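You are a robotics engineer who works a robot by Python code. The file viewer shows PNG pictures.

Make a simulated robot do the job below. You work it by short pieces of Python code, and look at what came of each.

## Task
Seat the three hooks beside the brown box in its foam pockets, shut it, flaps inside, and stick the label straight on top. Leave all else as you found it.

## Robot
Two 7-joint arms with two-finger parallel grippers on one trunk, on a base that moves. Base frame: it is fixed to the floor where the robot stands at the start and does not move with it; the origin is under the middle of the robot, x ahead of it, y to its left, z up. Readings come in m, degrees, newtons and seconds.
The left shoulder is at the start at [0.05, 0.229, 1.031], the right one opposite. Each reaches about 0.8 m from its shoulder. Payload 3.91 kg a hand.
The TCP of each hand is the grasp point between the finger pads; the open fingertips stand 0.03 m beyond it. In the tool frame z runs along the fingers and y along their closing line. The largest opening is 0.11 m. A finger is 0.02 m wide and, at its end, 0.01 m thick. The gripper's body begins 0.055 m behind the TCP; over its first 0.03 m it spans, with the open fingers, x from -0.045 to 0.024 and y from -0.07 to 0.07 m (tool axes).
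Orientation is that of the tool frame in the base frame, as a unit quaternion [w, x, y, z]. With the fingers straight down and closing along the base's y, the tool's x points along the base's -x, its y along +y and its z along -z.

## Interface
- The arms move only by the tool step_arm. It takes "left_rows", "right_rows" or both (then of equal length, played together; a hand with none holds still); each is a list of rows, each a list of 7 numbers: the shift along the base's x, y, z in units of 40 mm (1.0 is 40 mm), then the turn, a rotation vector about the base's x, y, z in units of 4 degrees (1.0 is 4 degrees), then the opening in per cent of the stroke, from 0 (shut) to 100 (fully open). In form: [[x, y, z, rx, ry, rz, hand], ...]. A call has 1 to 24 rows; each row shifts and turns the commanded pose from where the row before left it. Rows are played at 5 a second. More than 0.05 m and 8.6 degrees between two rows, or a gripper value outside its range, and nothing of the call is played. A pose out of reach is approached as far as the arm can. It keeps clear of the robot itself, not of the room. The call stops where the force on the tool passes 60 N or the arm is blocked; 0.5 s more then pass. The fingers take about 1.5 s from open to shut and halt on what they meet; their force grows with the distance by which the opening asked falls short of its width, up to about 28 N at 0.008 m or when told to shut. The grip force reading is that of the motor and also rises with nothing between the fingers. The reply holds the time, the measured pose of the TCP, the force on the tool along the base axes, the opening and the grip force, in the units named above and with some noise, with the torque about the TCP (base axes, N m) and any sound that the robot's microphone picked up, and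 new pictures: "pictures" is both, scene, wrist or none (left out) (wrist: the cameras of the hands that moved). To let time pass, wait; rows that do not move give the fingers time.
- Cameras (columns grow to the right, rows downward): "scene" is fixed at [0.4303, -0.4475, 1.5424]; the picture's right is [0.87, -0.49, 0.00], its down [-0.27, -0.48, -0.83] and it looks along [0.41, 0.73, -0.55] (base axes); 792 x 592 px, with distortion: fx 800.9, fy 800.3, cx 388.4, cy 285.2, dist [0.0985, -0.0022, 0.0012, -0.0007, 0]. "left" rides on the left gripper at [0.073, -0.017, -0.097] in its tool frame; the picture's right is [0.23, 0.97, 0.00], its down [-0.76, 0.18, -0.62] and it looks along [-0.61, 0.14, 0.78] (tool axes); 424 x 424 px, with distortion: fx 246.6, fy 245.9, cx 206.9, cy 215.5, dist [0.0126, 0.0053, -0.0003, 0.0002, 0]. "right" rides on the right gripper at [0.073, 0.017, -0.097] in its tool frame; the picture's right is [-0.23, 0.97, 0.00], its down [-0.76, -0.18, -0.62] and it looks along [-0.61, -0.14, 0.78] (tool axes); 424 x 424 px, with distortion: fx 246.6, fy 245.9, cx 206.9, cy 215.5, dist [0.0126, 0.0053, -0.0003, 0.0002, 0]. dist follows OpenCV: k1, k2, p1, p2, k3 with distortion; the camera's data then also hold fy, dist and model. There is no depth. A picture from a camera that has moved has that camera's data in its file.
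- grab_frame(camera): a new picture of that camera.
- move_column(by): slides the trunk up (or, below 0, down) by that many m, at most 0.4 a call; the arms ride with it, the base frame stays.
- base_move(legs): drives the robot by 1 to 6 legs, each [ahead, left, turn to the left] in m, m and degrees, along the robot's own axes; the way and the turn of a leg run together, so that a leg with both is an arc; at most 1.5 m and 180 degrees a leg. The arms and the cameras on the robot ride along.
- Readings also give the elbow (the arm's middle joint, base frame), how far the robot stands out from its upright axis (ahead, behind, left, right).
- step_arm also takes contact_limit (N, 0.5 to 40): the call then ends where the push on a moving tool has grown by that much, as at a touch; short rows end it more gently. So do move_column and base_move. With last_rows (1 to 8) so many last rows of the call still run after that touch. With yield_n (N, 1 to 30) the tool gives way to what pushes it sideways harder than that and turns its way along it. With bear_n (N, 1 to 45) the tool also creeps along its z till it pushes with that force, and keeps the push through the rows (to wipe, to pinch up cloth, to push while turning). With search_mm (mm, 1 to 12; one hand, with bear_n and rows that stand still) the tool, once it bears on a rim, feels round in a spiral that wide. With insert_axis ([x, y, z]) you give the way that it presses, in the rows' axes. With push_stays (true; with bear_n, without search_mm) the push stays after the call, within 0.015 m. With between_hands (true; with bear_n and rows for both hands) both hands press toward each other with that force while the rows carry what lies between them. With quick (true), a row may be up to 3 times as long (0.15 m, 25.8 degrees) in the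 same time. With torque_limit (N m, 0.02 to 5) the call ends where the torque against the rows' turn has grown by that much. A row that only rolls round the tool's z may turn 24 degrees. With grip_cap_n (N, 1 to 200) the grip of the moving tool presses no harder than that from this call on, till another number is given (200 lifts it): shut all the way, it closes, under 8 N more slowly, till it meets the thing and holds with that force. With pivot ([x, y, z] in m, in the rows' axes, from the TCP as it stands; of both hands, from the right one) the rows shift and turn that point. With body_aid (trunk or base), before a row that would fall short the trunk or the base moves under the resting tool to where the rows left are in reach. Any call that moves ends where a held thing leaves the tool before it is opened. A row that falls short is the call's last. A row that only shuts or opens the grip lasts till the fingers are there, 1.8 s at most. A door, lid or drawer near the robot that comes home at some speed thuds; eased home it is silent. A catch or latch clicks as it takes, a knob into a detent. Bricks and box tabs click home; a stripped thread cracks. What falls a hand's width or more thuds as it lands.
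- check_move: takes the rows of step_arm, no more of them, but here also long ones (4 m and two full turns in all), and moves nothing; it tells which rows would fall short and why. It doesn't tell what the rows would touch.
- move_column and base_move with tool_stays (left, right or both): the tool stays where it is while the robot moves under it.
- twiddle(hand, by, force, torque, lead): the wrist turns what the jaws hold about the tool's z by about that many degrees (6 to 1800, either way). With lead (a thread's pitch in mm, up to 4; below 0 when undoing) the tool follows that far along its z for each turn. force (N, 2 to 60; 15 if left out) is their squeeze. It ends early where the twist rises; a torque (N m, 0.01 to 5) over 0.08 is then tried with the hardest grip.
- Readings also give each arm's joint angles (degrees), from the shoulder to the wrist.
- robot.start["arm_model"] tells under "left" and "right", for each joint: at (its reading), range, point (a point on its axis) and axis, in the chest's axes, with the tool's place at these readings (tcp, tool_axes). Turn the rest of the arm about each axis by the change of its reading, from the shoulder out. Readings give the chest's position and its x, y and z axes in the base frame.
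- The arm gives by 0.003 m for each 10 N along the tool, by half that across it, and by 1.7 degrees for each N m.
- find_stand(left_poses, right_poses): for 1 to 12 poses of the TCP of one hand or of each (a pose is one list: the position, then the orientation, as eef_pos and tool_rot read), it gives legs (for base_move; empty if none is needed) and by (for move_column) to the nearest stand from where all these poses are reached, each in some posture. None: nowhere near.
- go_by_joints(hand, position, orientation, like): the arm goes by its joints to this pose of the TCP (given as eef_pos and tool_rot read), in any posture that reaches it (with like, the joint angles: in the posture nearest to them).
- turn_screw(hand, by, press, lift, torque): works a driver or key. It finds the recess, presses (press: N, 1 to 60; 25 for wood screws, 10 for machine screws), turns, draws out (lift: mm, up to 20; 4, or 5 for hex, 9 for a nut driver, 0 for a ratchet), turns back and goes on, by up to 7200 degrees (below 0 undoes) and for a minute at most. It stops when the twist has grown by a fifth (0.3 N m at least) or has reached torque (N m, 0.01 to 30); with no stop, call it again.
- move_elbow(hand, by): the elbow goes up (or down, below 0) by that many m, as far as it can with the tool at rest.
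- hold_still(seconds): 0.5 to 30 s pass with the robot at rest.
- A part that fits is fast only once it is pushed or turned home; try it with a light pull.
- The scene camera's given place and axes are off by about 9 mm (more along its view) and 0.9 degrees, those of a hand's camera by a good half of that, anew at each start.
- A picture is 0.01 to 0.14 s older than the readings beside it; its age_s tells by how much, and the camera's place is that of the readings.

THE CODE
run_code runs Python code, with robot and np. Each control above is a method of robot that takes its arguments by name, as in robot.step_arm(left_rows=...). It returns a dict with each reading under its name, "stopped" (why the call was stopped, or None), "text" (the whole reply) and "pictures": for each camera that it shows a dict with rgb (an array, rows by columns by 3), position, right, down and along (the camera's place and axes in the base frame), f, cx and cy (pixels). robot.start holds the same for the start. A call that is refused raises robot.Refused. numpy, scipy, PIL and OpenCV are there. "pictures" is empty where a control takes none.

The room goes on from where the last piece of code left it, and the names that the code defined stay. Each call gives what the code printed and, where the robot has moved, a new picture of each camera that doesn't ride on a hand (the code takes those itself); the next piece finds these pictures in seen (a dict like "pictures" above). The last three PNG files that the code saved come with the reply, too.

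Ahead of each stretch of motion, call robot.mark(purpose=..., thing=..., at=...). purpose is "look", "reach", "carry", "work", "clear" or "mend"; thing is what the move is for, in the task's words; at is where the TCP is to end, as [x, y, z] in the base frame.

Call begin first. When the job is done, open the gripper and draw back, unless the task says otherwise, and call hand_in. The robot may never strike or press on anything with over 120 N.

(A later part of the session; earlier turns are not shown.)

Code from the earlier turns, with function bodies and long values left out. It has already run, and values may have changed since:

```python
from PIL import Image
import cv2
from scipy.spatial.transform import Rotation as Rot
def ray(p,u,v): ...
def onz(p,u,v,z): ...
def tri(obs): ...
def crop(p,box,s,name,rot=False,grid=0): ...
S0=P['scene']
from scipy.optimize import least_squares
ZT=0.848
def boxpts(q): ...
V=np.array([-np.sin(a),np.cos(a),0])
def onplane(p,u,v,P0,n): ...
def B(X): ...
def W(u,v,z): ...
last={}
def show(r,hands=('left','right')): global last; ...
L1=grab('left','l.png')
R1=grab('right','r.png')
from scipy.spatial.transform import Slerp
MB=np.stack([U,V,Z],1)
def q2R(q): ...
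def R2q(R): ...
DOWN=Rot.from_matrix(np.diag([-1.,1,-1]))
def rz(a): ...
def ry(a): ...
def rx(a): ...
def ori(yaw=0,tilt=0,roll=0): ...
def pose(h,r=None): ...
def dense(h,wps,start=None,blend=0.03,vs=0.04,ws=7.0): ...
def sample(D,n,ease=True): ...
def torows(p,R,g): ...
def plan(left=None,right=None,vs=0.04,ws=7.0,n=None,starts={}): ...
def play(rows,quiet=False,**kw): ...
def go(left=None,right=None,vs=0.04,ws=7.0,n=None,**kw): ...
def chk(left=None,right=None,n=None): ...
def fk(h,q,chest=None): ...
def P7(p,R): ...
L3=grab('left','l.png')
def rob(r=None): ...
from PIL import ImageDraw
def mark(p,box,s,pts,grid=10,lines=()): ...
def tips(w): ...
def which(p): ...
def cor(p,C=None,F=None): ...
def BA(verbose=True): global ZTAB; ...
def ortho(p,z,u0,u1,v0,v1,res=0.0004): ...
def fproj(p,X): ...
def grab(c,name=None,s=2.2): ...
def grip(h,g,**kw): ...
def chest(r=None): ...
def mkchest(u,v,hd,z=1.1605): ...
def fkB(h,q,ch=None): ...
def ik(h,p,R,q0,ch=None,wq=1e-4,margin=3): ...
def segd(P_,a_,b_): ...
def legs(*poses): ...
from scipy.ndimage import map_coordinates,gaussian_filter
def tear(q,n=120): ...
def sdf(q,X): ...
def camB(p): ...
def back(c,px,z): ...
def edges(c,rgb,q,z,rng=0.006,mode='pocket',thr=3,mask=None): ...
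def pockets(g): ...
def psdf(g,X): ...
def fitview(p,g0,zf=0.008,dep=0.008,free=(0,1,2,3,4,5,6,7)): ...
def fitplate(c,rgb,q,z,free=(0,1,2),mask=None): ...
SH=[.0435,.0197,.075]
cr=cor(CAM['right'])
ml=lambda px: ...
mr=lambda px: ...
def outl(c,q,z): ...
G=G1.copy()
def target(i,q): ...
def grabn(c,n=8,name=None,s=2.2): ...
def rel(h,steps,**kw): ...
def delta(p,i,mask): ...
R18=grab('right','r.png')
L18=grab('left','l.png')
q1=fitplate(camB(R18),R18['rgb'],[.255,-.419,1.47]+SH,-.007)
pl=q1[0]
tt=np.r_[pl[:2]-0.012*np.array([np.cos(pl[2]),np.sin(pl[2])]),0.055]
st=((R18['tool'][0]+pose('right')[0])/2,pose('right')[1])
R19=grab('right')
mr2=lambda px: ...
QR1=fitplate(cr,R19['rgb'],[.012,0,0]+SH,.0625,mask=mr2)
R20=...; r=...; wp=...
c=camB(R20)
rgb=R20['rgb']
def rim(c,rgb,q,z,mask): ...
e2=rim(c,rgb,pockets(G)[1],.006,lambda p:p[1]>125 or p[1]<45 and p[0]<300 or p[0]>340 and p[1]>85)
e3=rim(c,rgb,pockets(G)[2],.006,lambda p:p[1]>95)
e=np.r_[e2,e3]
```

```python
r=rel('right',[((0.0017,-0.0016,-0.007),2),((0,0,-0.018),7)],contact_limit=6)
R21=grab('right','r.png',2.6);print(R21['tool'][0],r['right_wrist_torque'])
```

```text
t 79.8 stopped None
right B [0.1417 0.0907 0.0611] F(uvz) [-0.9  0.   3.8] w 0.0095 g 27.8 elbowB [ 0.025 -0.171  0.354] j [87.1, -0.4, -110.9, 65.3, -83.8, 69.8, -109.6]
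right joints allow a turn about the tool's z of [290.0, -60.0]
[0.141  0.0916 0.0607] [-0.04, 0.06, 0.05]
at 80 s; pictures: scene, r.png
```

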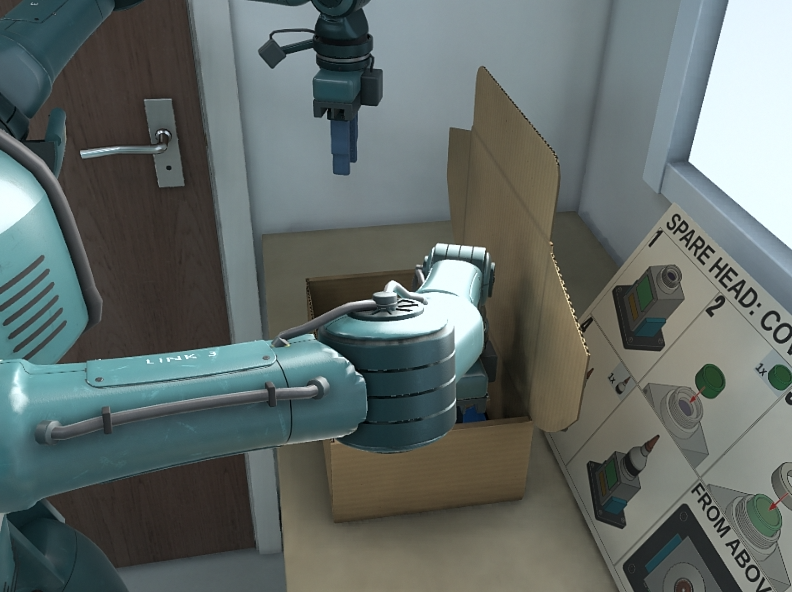

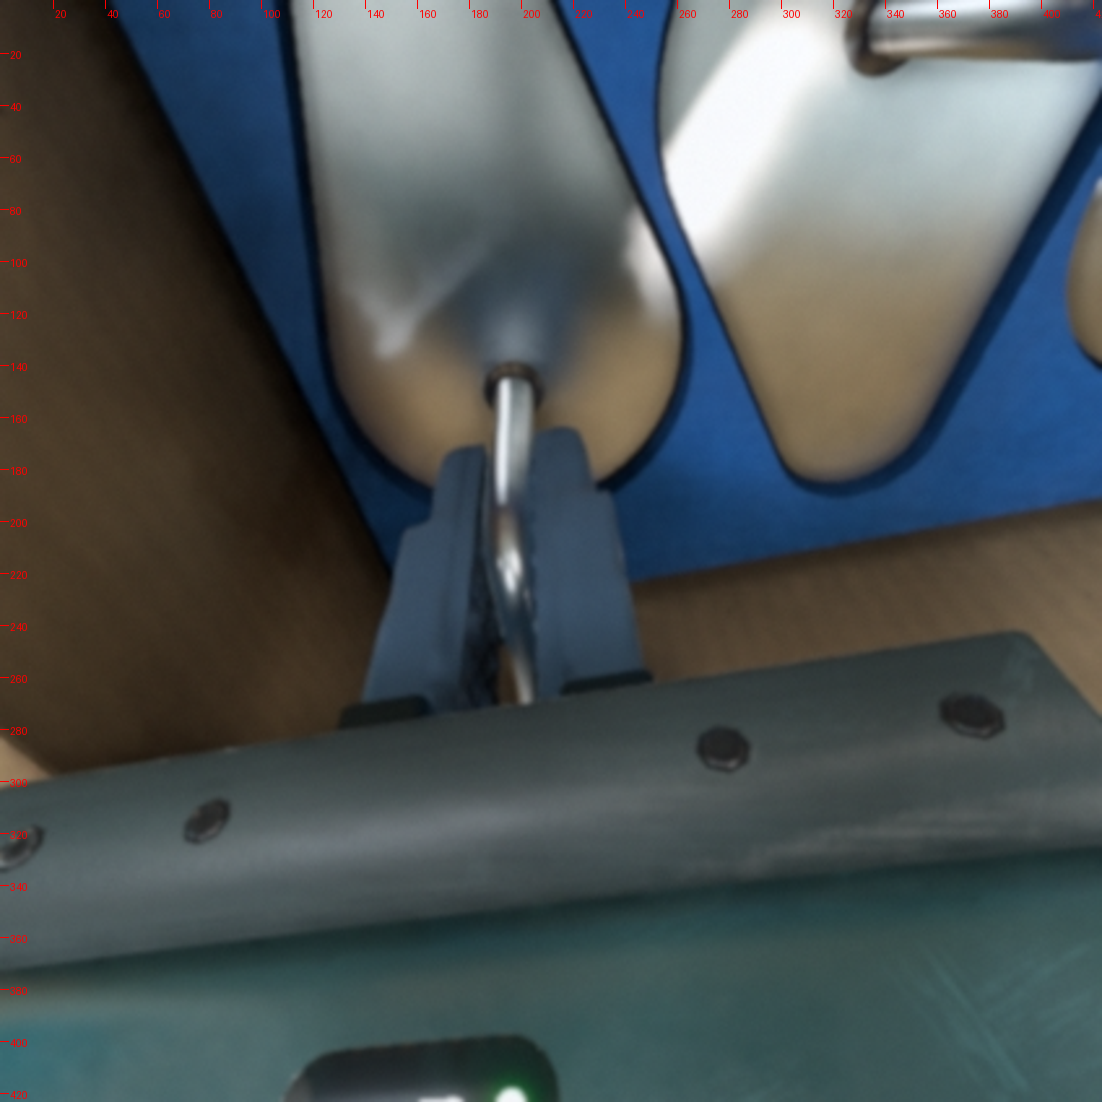

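```python
def orthog(p,P0,ex,ey,nx,ny,res,grid=0.02,lab=(0,0)):
    xs=np.arange(nx)*res;ys=np.arange(ny)*res;xx,yy=np.meshgrid(xs,ys)
    X=np.array(P0)+xx[...,None]*np.array(ex)+yy[...,None]*np.array(ey);px=fproj(camB(p),X.reshape(-1,3)).reshape(ny,nx,2).astype(np.float32)
    im=Image.fromarray(cv2.remap(p['rgb'],px[...,0],px[...,1],cv2.INTER_CUBIC));d=ImageDraw.Draw(im)
    for k in np.arange(0,nx*res,grid):
        d.line([k/res,0,k/res,8],fill='red');d.text((k/res+2,8),'%.2f'%((np.array(P0)+k*np.array(ex))[lab[0]]),fill='red')
        for m in np.arange(0,ny*res,grid): d.point([(k/res,m/res),(k/res+1,m/res),(k/res,m/res+1)],fill='red')
    for k in np.arange(0,ny*res,grid): d.line([0,k/res,8,k/res],fill='red');d.text((10,k/res),'%.2f'%((np.array(P0)+k*np.array(ey))[lab[1]]),fill='red')
    return im
orthog(S0,(0.212,0.46,0.42),(0,-1,0),(0,0,-1),1300,850,.00045,lab=(1,2)).save('a.png')
ims=[np.array(orthog(p,(0.24,0.36,0.105),(0,-1,0),(-1,0,0),740,520,.0005,lab=(1,0))) for p in (L1,L3,R1,L18)]
Image.fromarray(np.vstack([np.hstack(ims[:2]),np.hstack(ims[2:])])).save('b.png')
ims=[np.array(orthog(p,(0.211,v0,0.24),(0,-1,0),(0,0,-1),600,450,.0004,lab=(1,2))) for p,v0 in ((L1,.46),(L3,.12),(L18,.46),(R1,.12))]
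Image.fromarray(np.vstack([np.hstack(ims[:2]),np.hstack(ims[2:])])).save('c.png')
```

```text
at 80 s; pictures: a.png, b.png, c.png
```

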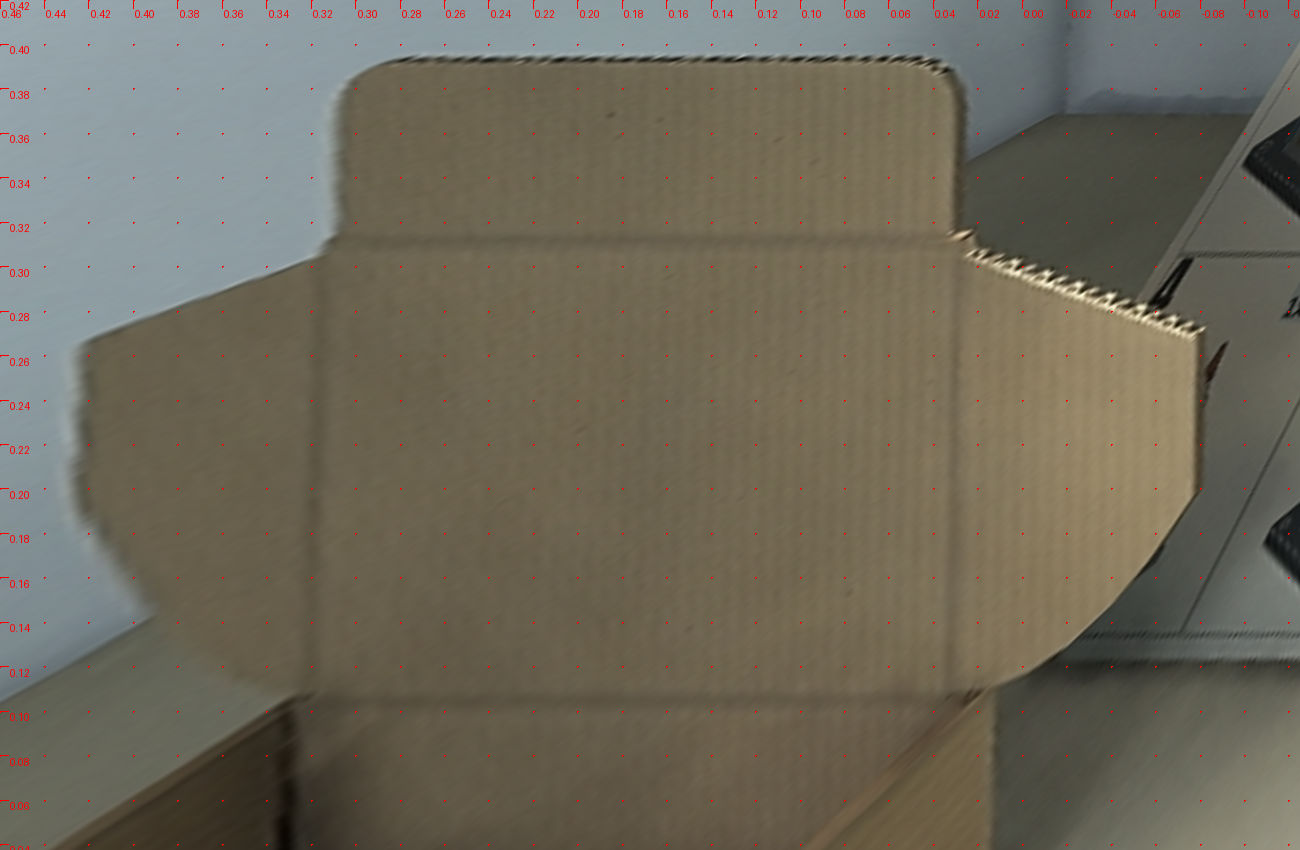

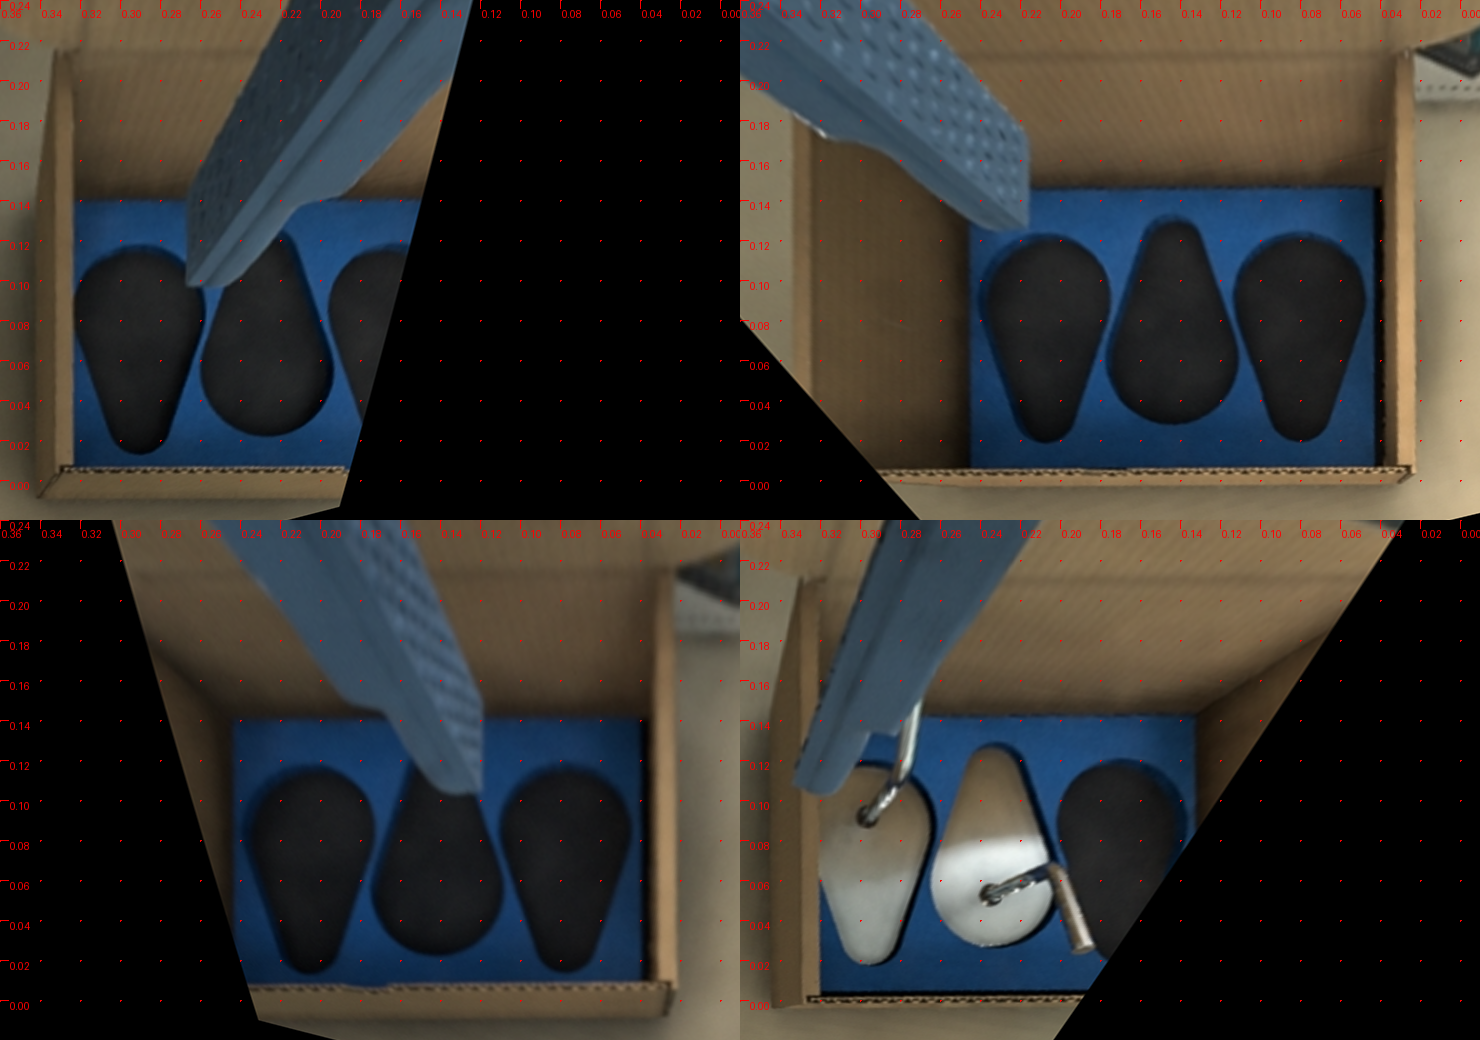

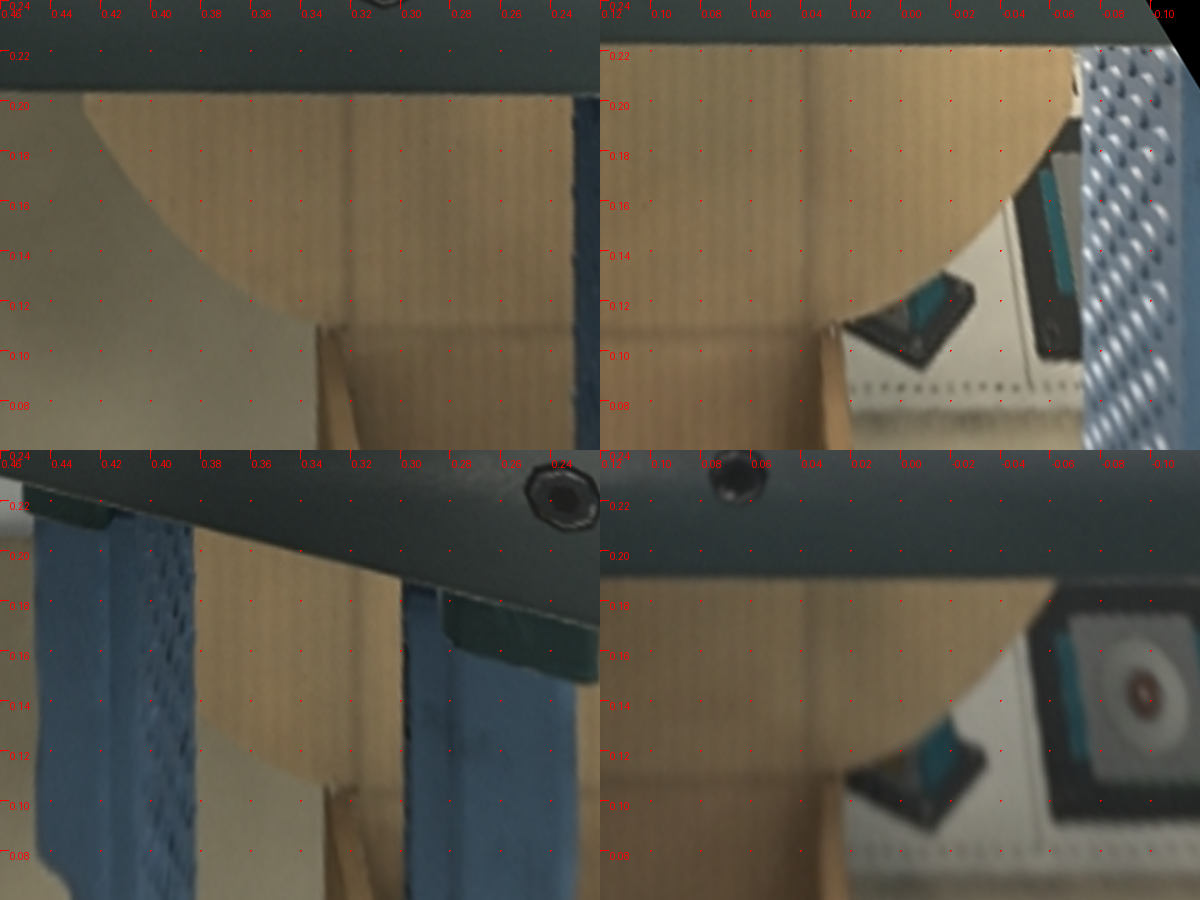

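```python
c0=camB(S0);bl=back(c0,[[546,434]],-.01)[0];print('card',bl,B(onplane(cor(S0),673,203,W(0,bl[1],0),V)))
print('door',B(onz(cor(S0),258,549,0)),B(onz(cor(S0),280,553,0)),'wall',B(onz(cor(L18),380,215,ZT-.01)))
HU,HZ,LL,VC,HWD=0.212,0.107,0.203,0.1765,0.142
vh=np.array([0,1.,0])
def lidf(al): a_=np.radians(al);return np.array([-np.cos(a_),0,np.sin(a_)]),np.array([-np.sin(a_),0,-np.cos(a_)])
def Rxz(x,z): return Rot.from_matrix(np.stack([x,np.cross(z,x),z],1))
sd=lambda a_:np.sin(np.radians(a_));cd=lambda a_:np.cos(np.radians(a_))
def tuckpose(psi,al=90,out=0,t=0.058,v=0.055,eta=35):
    s,w=lidf(al);th=s*cd(psi)+w*sd(psi);z=cd(eta)*vh-sd(eta)*th;x=sd(eta)*vh+cd(eta)*th
    return np.array([HU,v,HZ])+LL*s+t*th-out*z,Rxz(x,z)
def flappose(sg,phi,al=90,s0=0.15,w0=0.06,g=0.066,kap=15,tau=45,gap=0):
    s,w=lidf(al);e=sg*vh*cd(kap)+w*sd(kap);z=e*sd(tau)-s*cd(tau);x=e*cd(tau)+s*sd(tau);yA=w*cd(kap)-sg*vh*sd(kap)
    f=-sg*vh*cd(phi)+w*sd(phi);n=-w*cd(phi)-sg*vh*sd(phi)
    vs=np.array([a_*x+(g/2+b_)*yA+c_*z for a_ in(-.01,.01) for b_,c_ in((0,.03),(.007,.03),(.01,.026))])
    ref=.005*x+(g/2+.003)*yA+.03*z
    C=np.array([HU,VC-sg*HWD,HZ])
    p=C+s*(s0-ref@s)+f*(w0-ref@f)+n*(.002+gap-(vs@n).min())
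    return p,Rxz(x,z),g/.11*100
def foldpath(sg):
    return [flappose(sg,ph,90,s0,w0,g,k,ta,gp) for ph,s0,w0,g,k,ta,gp in ((0,.11,.088,.012,0,40,.012),(20,.11,.088,.014,0,40,0),(40,.112,.088,.025,3,41,0),(58,.12,.085,.045,7,42,0),(74,.135,.076,.062,11,43,0),(86,.147,.066,.072,14,44,0),(96,.152,.06,.072,15,45,0))]
def trace(h,ps,q0,ch,pr=True):
    q=np.array(q0,float);p0,R0_=fkB(h,q,ch)[0],Rot.from_matrix(fkB(h,q,ch)[1])
    for w_ in ps:
        n=max(1,int(np.degrees((w_[1]*R0_.inv()).magnitude())/15),int(np.linalg.norm(w_[0]-p0)/.06));sl=Slerp([0,1],Rot.concatenate([R0_,w_[1]]))
        for k in range(1,n+1): q,e=ik(h,p0+(np.array(w_[0])-p0)*k/n,sl(k/n),q,ch)
        p0,R0_=np.array(w_[0]),w_[1];pts=fkB(h,q,ch)[2]
        if pr: print('  ',np.round(w_[0],3),q.round(0),'err %.3f'%e,'elb',pts[3].round(2),'d %.3f'%np.linalg.norm(pts[5]-pts[1]))
    return q
for ch in (chest(),mkchest(-.352,.06,-4,1.2205)):
    print('R');q=trace('right',[tuckpose(0,out=.07)]+[tuckpose(p) for p in(0,50,100)]+[tuckpose(80,out=.08)]+foldpath(1)[::3]+[flappose(1,96,al) for al in(60,28)],last['right_joint angles'],ch)
    print('L');q=trace('left',foldpath(-1)[::3]+[flappose(-1,96,al) for al in(60,28)],last['left_joint angles'],ch)
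```

```text
card [0.2729 0.1141] [0.3724 0.1141 0.2961]
door [-0.1282  0.6914 -0.848 ] [-0.0791  0.6717 -0.848 ] wall [ 0.3128  0.6688 -0.01  ]
R
   [ 0.212 -0.002  0.408] [104.  34. -86.  73. -43.  65. -49.] err 0.000 elb [-0.01 -0.35  0.44] d 0.514
   [0.212 0.055 0.368] [100.  28. -88.  73. -46.  57. -47.] err 0.000 elb [ 0.01 -0.32  0.43] d 0.515
   [0.168 0.055 0.347] [  97.   41.  -91.  110. -110.   26.  -27.] err 0.000 elb [-0.02 -0.38  0.41] d 0.384
   [0.155 0.055 0.3  ] [  41.   33.  -50.  115. -161.   20.  -65.] err 0.000 elb [-0.08 -0.35  0.18] d 0.359
   [ 0.11  -0.011  0.328] [  44.   49.  -45.  131. -140.   34.  -52.] err 0.000 elb [-0.1  -0.43  0.23] d 0.287
   [ 0.242 -0.077  0.237] [ 70.  32. -51.  71. -85.  85. -52.] err 0.000 elb [-0.01 -0.34  0.29] d 0.521
   [ 0.172 -0.037  0.246] [ 66.  34. -50.  87. -82.  84. -45.] err 0.000 elb [-0.02 -0.35  0.28] d 0.470
   [0.196 0.021 0.277] [ 73.  21. -51.  70. -80.  89. -54.] err 0.000 elb [ 0.01 -0.29  0.3 ] d 0.522
   [0.112 0.02  0.243] [  59.   35.  -52.  113. -105.   70.  -46.] err 0.000 elb [-0.03 -0.36  0.25] d 0.370
   [0.055 0.02  0.169] [  36.   41.  -59.  133. -157.   55.  -44.] err 0.000 elb [-0.11 -0.39  0.18] d 0.279
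L
   [0.242 0.43  0.237] [  92.   28. -107.    7.  143. -101.   70.] err 0.025 elb [-0.05  0.39  0.38] d 0.611
   [0.172 0.39  0.246] [  98.   44. -107.   44.  143.  -96.   77.] err 0.000 elb [-0.11  0.46  0.4 ] d 0.581
   [0.196 0.332 0.277] [  98.   32. -105.   32.  146. -105.   75.] err 0.000 elb [-0.07  0.41  0.41] d 0.597
   [0.112 0.333 0.243] [  99.   69. -102.   91.  135.  -65.   69.] err 0.000 elb [-0.22  0.53  0.39] d 0.456
   [0.055 0.333 0.169] [  85.   87. -107.  112.  145.  -29.   24.] err 0.000 elb [-0.32  0.55  0.37] d 0.373
R
   [ 0.212 -0.002  0.408] [102.  24. -83.  59. -40.  74. -57.] err 0.000 elb [-0.04 -0.3   0.44] d 0.550
   [0.212 0.055 0.368] [ 99.  19. -85.  61. -42.  66. -56.] err 0.000 elb [-0.03 -0.27  0.42] d 0.545
   [0.168 0.055 0.347] [ 99.  36. -94. 103. -84.  22. -54.] err 0.000 elb [-0.07 -0.36  0.41] d 0.411
   [0.155 0.055 0.3  ] [  54.   35.  -64.  110. -157.    9.  -58.] err 0.000 elb [-0.11 -0.35  0.23] d 0.384
   [ 0.11  -0.011  0.328] [  68.   54.  -70.  124. -129.   16.  -53.] err 0.000 elb [-0.15 -0.42  0.3 ] d 0.322
   [ 0.242 -0.077  0.237] [ 84.  25. -75.  54. -66.  81. -66.] err 0.000 elb [-0.04 -0.3   0.35] d 0.561
   [ 0.172 -0.037  0.246] [ 82.  31. -74.  76. -64.  77. -59.] err 0.000 elb [-0.06 -0.33  0.34] d 0.506
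   [0.196 0.021 0.277] [ 86.  17. -72.  58. -61.  84. -68.] err 0.000 elb [-0.02 -0.26  0.36] d 0.554
   [0.112 0.02  0.243] [ 78.  38. -74. 106. -87.  56. -56.] err 0.000 elb [-0.08 -0.36  0.32] d 0.398
   [0.055 0.02  0.169] [  52.   46.  -73.  129. -147.   42.  -45.] err 0.000 elb [-0.15 -0.39  0.24] d 0.299
L
   [0.242 0.43  0.237] [ 100.   47. -116.   37.  149.  -92.   79.] err 0.000 elb [-0.05  0.48  0.4 ] d 0.592
   [0.172 0.39  0.246] [ 108.   62. -116.   68.  144.  -85.   87.] err 0.000 elb [-0.11  0.54  0.42] d 0.527
   [0.196 0.332 0.277] [ 107.   51. -113.   60.  149.  -90.   85.] err 0.000 elb [-0.07  0.5   0.42] d 0.548
   [0.112 0.333 0.243] [ 111.   81. -112.  105.  130.  -59.   79.] err 0.000 elb [-0.2   0.58  0.39] d 0.402
   [0.055 0.333 0.169] [ 108.  101. -129.  125.  124.  -24.   44.] err 0.000 elb [-0.3   0.59  0.35] d 0.317
at 80 s; pictures: none, as the robot has not moved
```

```python
robot.mark(purpose='clear',thing='hook',at=W(0.138,0.09,0.15).tolist())
r=grip('right',26)
pre=tuckpose(0,out=.075)
wp=[((0.139,0.091,0.145),None,None,0.035),((0.105,0.04,0.23),ori(-25,-5)),((0.11,-0.02,0.34),ori(-62,-28)),(pre[0],pre[1],26)]
chk(right=wp)
robot.mark(purpose='reach',thing='front flap of the box',at=W(*tuckpose(0)[0]).tolist())
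r=go(right=wp)
R22=grab('right');L22=grab('left')
r=robot.base_move(legs=legs((-0.345,0.045,-3.5)),tool_stays='both');show(r);print(rob())
STAND=5
R23=grab('right','r.png');L23=grab('left','l.png')
```

```text
t 81.2 stopped None
right B [0.1419 0.0906 0.0613] F(uvz) [-0.1 -0.3  0.5] w 0.0286 g 0.1 elbowB [ 0.027 -0.172  0.352] j [87.2, -0.2, -110.9, 65.6, -83.9, 69.7, -109.5]
right joints allow a turn about the tool's z of [290.0, -60.0]
every row is in reach
t 85.5 stopped None
right B [ 0.2108 -0.0071  0.409 ] F(uvz) [ 0.8 -0.  -0.3] w 0.0286 g 0.0 elbowB [-0.007 -0.355  0.441] j [104.2, 34.9, -86.6, 73.3, -42.3, 64.9, -48.6]
right joints allow a turn about the tool's z of [250.0, -130.0]
t 87.6 stopped None
left B [0.058  0.3705 0.275 ] F(uvz) [ 0.2  0.6 -0.1] w 0.0286 g 0.1 elbowB [-0.174  0.557  0.433] j [127.1, 73.7, -115.0, 114.2, 103.8, -96.1, 22.3]
right B [ 0.2119 -0.0054  0.4093] F(uvz) [-0.2 -0.3 -0.4] w 0.0286 g 0.1 elbowB [-0.032 -0.316  0.442] j [102.6, 25.4, -84.3, 64.2, -40.3, 70.8, -54.9]
(array([-0.3445,  0.049 ]), np.float64(-3.6131464819077124), 1.2216)
at 88 s; pictures: scene, r.png, l.png
```

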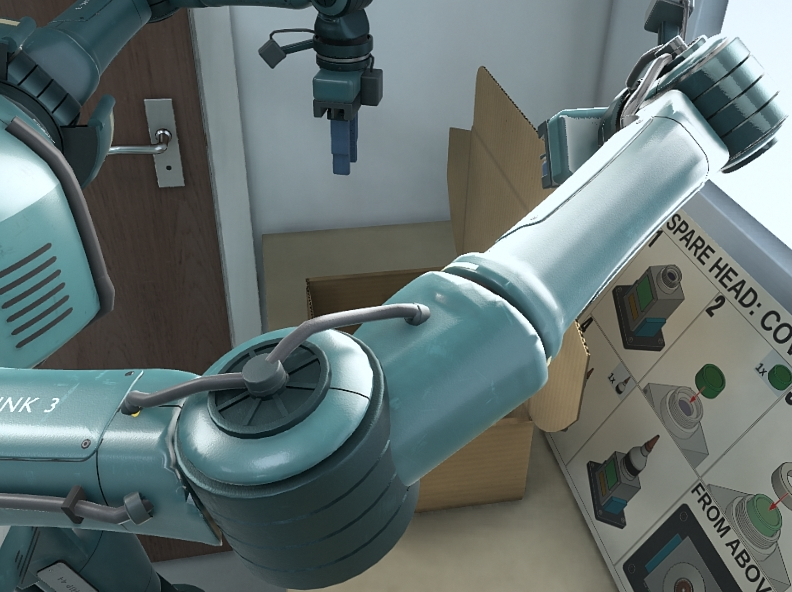

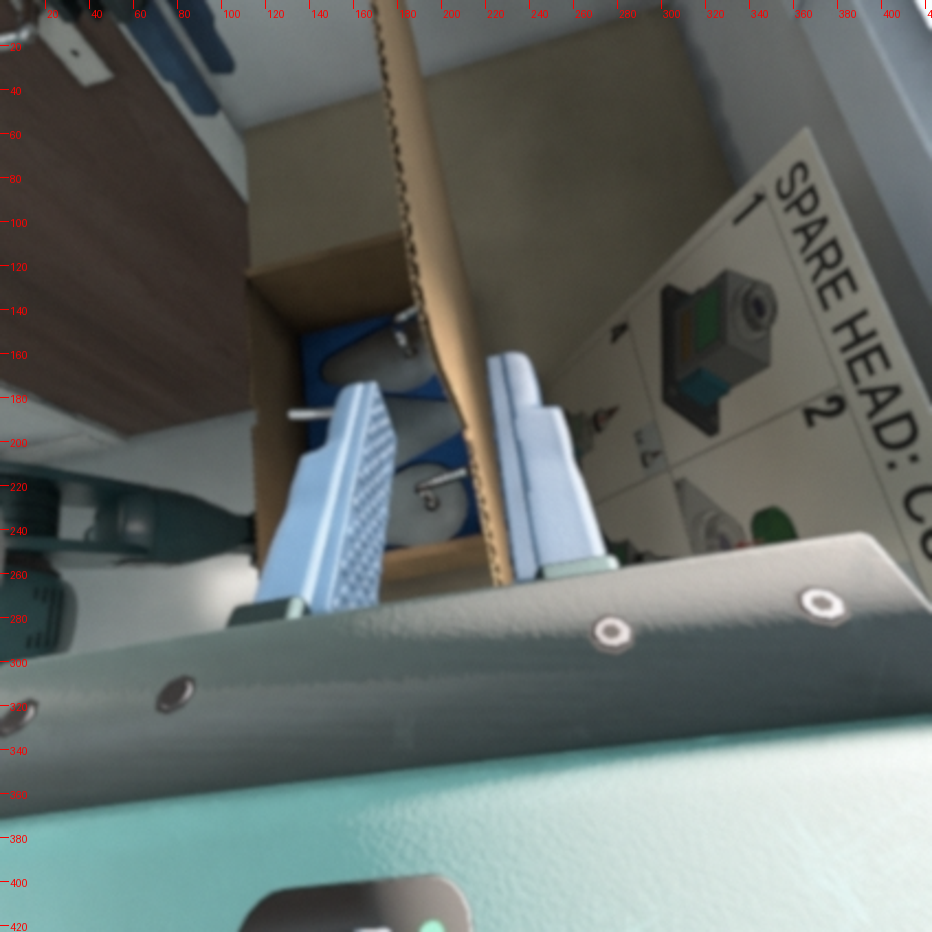

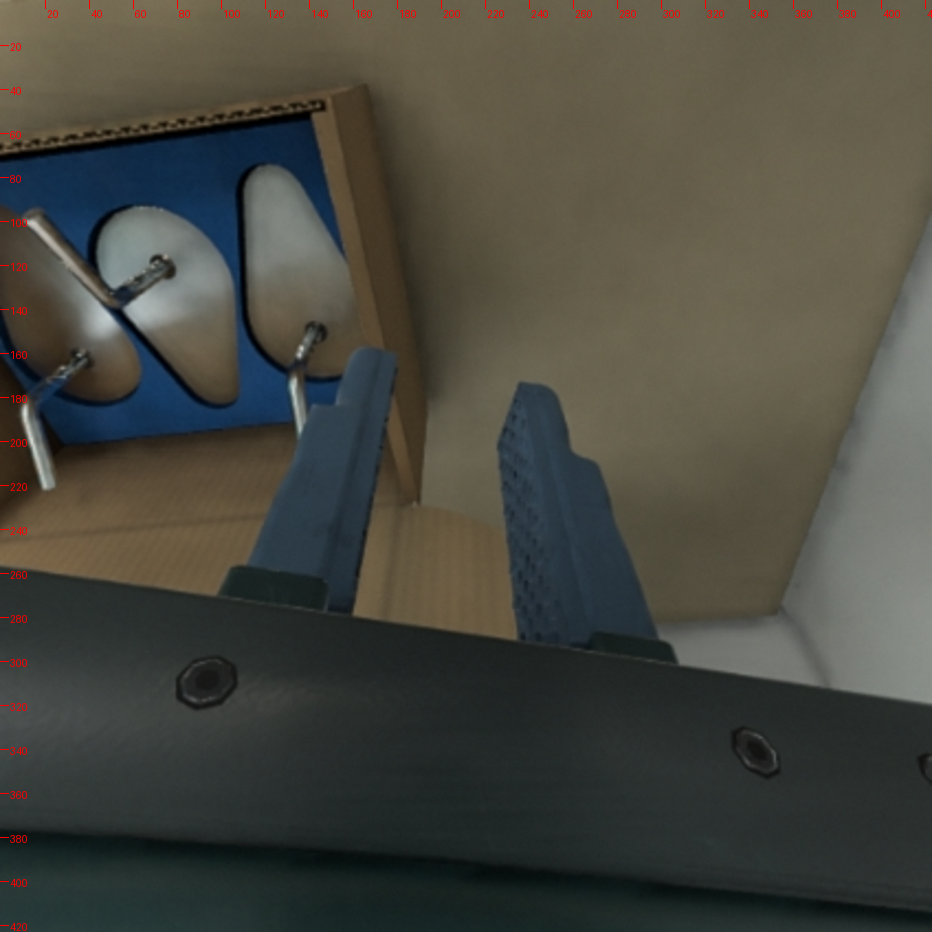

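```python
c=camB(R23)
print('top edge',back(c,[[171,10],[177,60],[183,105],[189,135]],0.39))
def onv(c,px,v):
    o,d=ray(c,*px);return o+d*(v-o[1])/d[1]
print('side edge',onv(c,(212,200),0.04),onv(c,(222,250),0.04))
print('fft',back(c,[[111,123]],.105),back(camB(L23),[[150,43],[191,228.5]],.105),back(camB(L23),[[167,37.5]],-.01))
print('tri',tri([(c,111,123),(camB(L23),150,43)]),'hook end',tri([(c,131,188),(camB(L23),15,97)]))
def boxlines(al=90,psi=0,phl=0,phr=0,du=0,dv=0):
    s,w=lidf(al);H=np.array([HU,0,HZ]);L_=[]
    for ins in (0,1):
        u0,u1,v0,v1=HU-.209+.004*ins,HU+.002-.004*ins,VC-.1545+.008*ins,VC+.1545-.008*ins
        L_.append(np.array([[u0,v0,.105],[u1,v0,.105],[u1,v1,.105],[u0,v1,.105],[u0,v0,.105]]))
    L_.append(np.array([H+(VC-HWD)*vh,H+(VC-HWD)*vh+LL*s,H+(VC+HWD)*vh+LL*s,H+(VC+HWD)*vh]))
    th=s*cd(psi)+w*sd(psi);L_.append(np.array([H+LL*s+(VC+a_)*vh+t_*th for a_,t_ in((-.137,0),(-.137,.065),(-.122,.08),(.122,.08),(.137,.065),(.137,0))]))
    for sg,ph in((1,phr),(-1,phl)):
        f=-sg*vh*cd(ph)+w*sd(ph);L_.append(np.array([H+(VC-sg*HWD)*vh+s*a_+f*b_ for a_,b_ in((.002,0),(.004,.015),(.02,.043),(.04,.067),(.06,.085),(.09,.106),(.162,.106),(.2,0))]))
    return [np.concatenate([np.linspace(l[i],l[i+1],8) for i in range(len(l)-1)])+[du,dv,0] for l in L_]
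def over(p,name,s=2.6,box=None,**kw):
    c=camB(p);ls=[]
    for l in boxlines(**kw):
        l=l[(l-c['position'])@c['along']>.03]
        if len(l)>1: ls.append(np.clip(fproj(c,l),-2000,2000))
    mark(p,box or (0,0,p['rgb'].shape[1],p['rgb'].shape[0] if p['f']>500 else 320),s,[],grid=20,lines=ls).save(name)
over(R23,'r.png',3);over(L23,'l.png',3)
```

```text
top edge [[0.2101 0.1661]
 [0.2094 0.1169]
 [0.2092 0.0778]
 [0.2104 0.0539]]
side edge [0.2096 0.04   0.3024] [ 0.1815  0.04   -0.0217]
fft [[-0.0015  0.3336]] [[-0.0015  0.3297]
 [ 0.2111  0.3313]] [[-0.0014  0.3287]]
tri (array([-0.0008,  0.3307,  0.1078]), [0.0009359846076227875, 0.0009359846076227011]) hook end (array([0.0282, 0.1783, 0.0904]), [0.0005783099989848861, 0.0005783099989848876])
at 88 s; pictures: r.png, l.png
```

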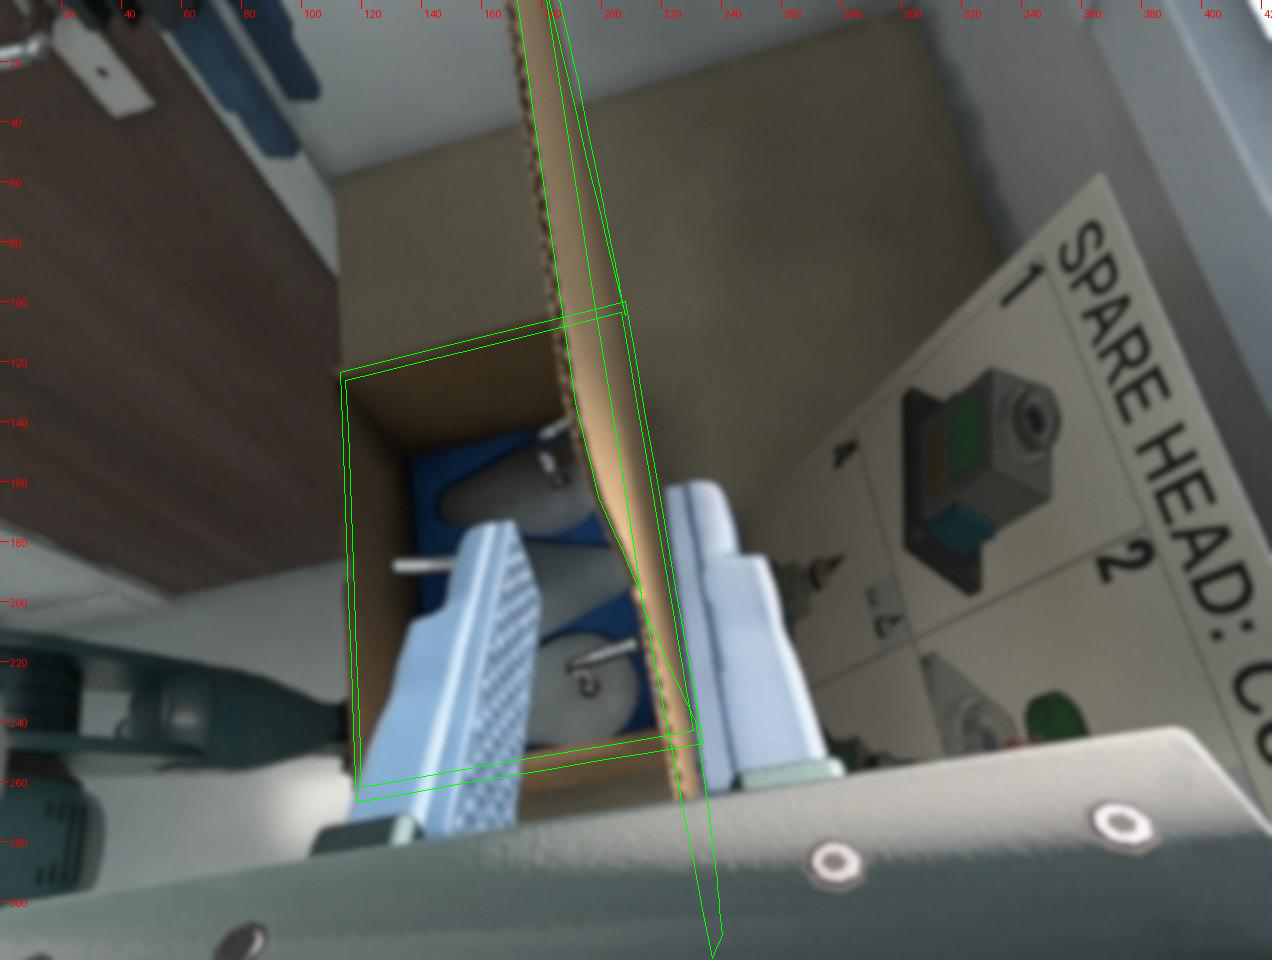

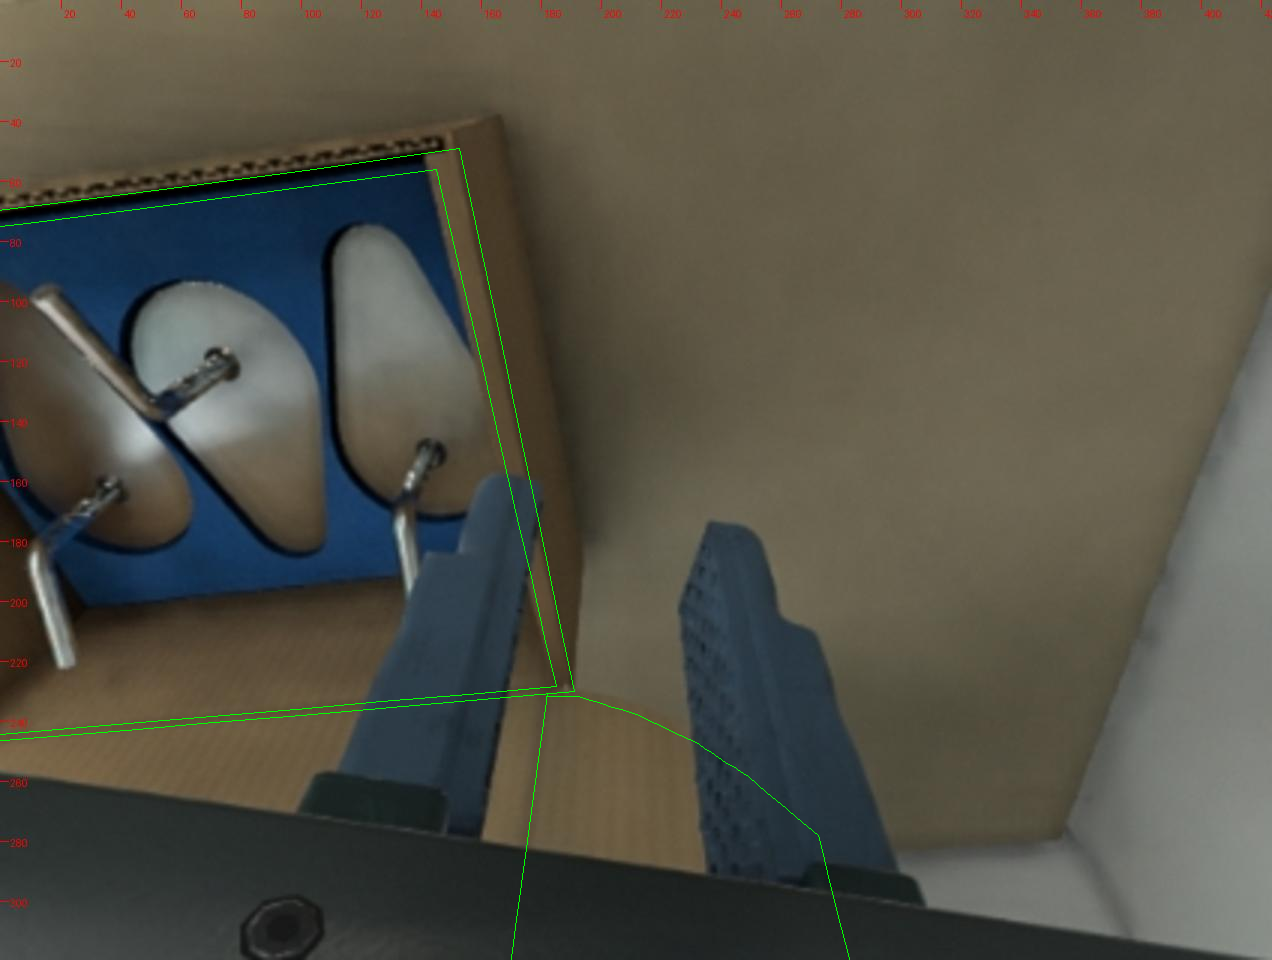

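```python
HU=0.2095;VC=0.176
print(last['stands out'])
def foldpath(sg):
    return [flappose(sg,ph,90,s0,w0,g,k,ta,gp) for ph,s0,w0,g,k,ta,gp in ((0,.11,.088,.014,0,30,.010),(20,.11,.088,.014,0,32,0),(40,.112,.088,.025,3,35,0),(58,.12,.085,.045,7,38,0),(74,.135,.076,.062,11,41,0),(86,.147,.066,.072,14,44,0),(96,.152,.06,.072,15,45,0))]
f0=foldpath(-1)[0]
wl=[((0.15,0.42,0.325),ori(45,-10),13),((0.236,0.44,0.32),f0[1]),f0]
q=trace('left',[((0.1,0.395,0.3),ori(12,-5))]+wl,last['left_joint angles'],chest())
p0=tuckpose(0)
r=go(right=[(p0[0],p0[1],18)],vs=0.025)
r=grip('right',5.5);print(r['right_wrist_torque'])
R24=grab('right');over(R24,'r.png')
chk(right=[tuckpose(p) for p in range(10,101,10)]);chk(left=wl)
```

```text
[0.618, 0.295, 0.588, 0.409]
   [0.1   0.395 0.3  ] [ 127.   67. -116.   98.  109. -100.   45.] err 0.000 elb [-0.15  0.54  0.45] d 0.430
   [0.15  0.42  0.325] [ 125.   59. -117.   77.  115. -102.   65.] err 0.000 elb [-0.11  0.52  0.47] d 0.503
   [0.236 0.44  0.32 ] [ 111.   48. -114.   39.  135.  -99.   87.] err 0.000 elb [-0.06  0.48  0.45] d 0.589
   [0.238 0.425 0.24 ] [ 104.   51. -114.   47.  135.  -88.   86.] err 0.000 elb [-0.06  0.49  0.42] d 0.575
t 88.8 stopped None
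right B [0.2111 0.0543 0.3689] F(uvz) [ 0.7 -0.1  1. ] w 0.0208 g 0.1 elbowB [-0.019 -0.29   0.422] j [98.9, 19.5, -85.5, 65.5, -43.1, 63.4, -53.6]
right joints allow a turn about the tool's z of [260.0, -120.0]
t 89.6 stopped None
right B [0.2111 0.0543 0.369 ] F(uvz) [ 0.8 -0.4 -1.1] w 0.0059 g 0.1 elbowB [-0.019 -0.29   0.422] j [98.9, 19.5, -85.5, 65.5, -43.1, 63.3, -53.6]
right joints allow a turn about the tool's z of [260.0, -120.0]
[0.03, 0.03, 0.04]
every row is in reach
every row is in reach
at 90 s; pictures: scene, r.png
```

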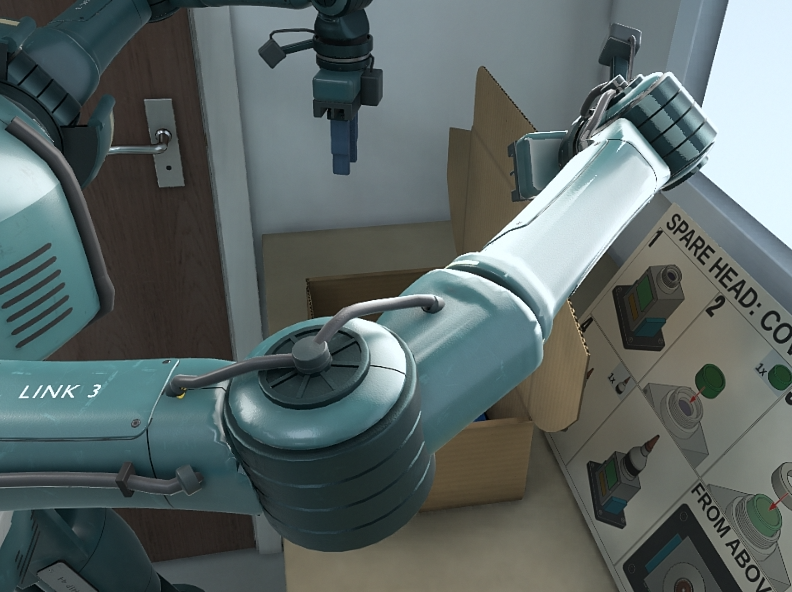

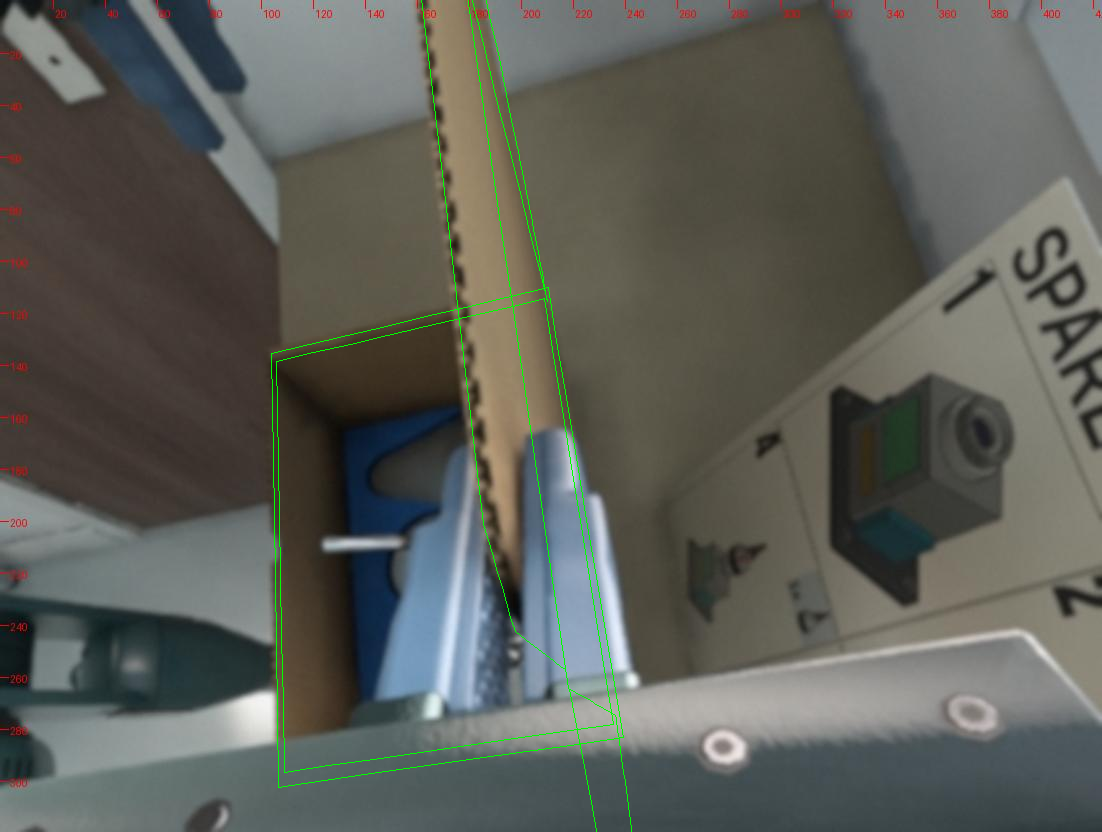

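```python
def TQ(h): return (MB.T@np.array(last[h+'_wrist_torque'])).round(3)
robot.mark(purpose='work',thing='front flap of the box',at=W(*tuckpose(100)[0]).tolist())
st=((pose('right')[0]+R24['tool'][0])/2,p0[1])
r=play(plan(right=[tuckpose(p) for p in range(5,51,5)],ws=6,starts={'right':st}));print(TQ('right'))
R25=grab('right');over(R25,'r.png',psi=50);L25=grab('left');over(L25,'l.png',psi=50)
```

```text
t 92.1 stopped None
right B [0.161  0.0565 0.3502] F(uvz) [-2.2 -2.3  6.1] w 0.0074 g 5.2 elbowB [-0.063 -0.364  0.442] j [106.2, 35.3, -101.6, 106.2, -88.7, 16.3, -43.8]
right joints allow a turn about the tool's z of [360.0, -130.0]
[-0.1    0.187  0.12 ]
at 92 s; pictures: scene, r.png, l.png
```

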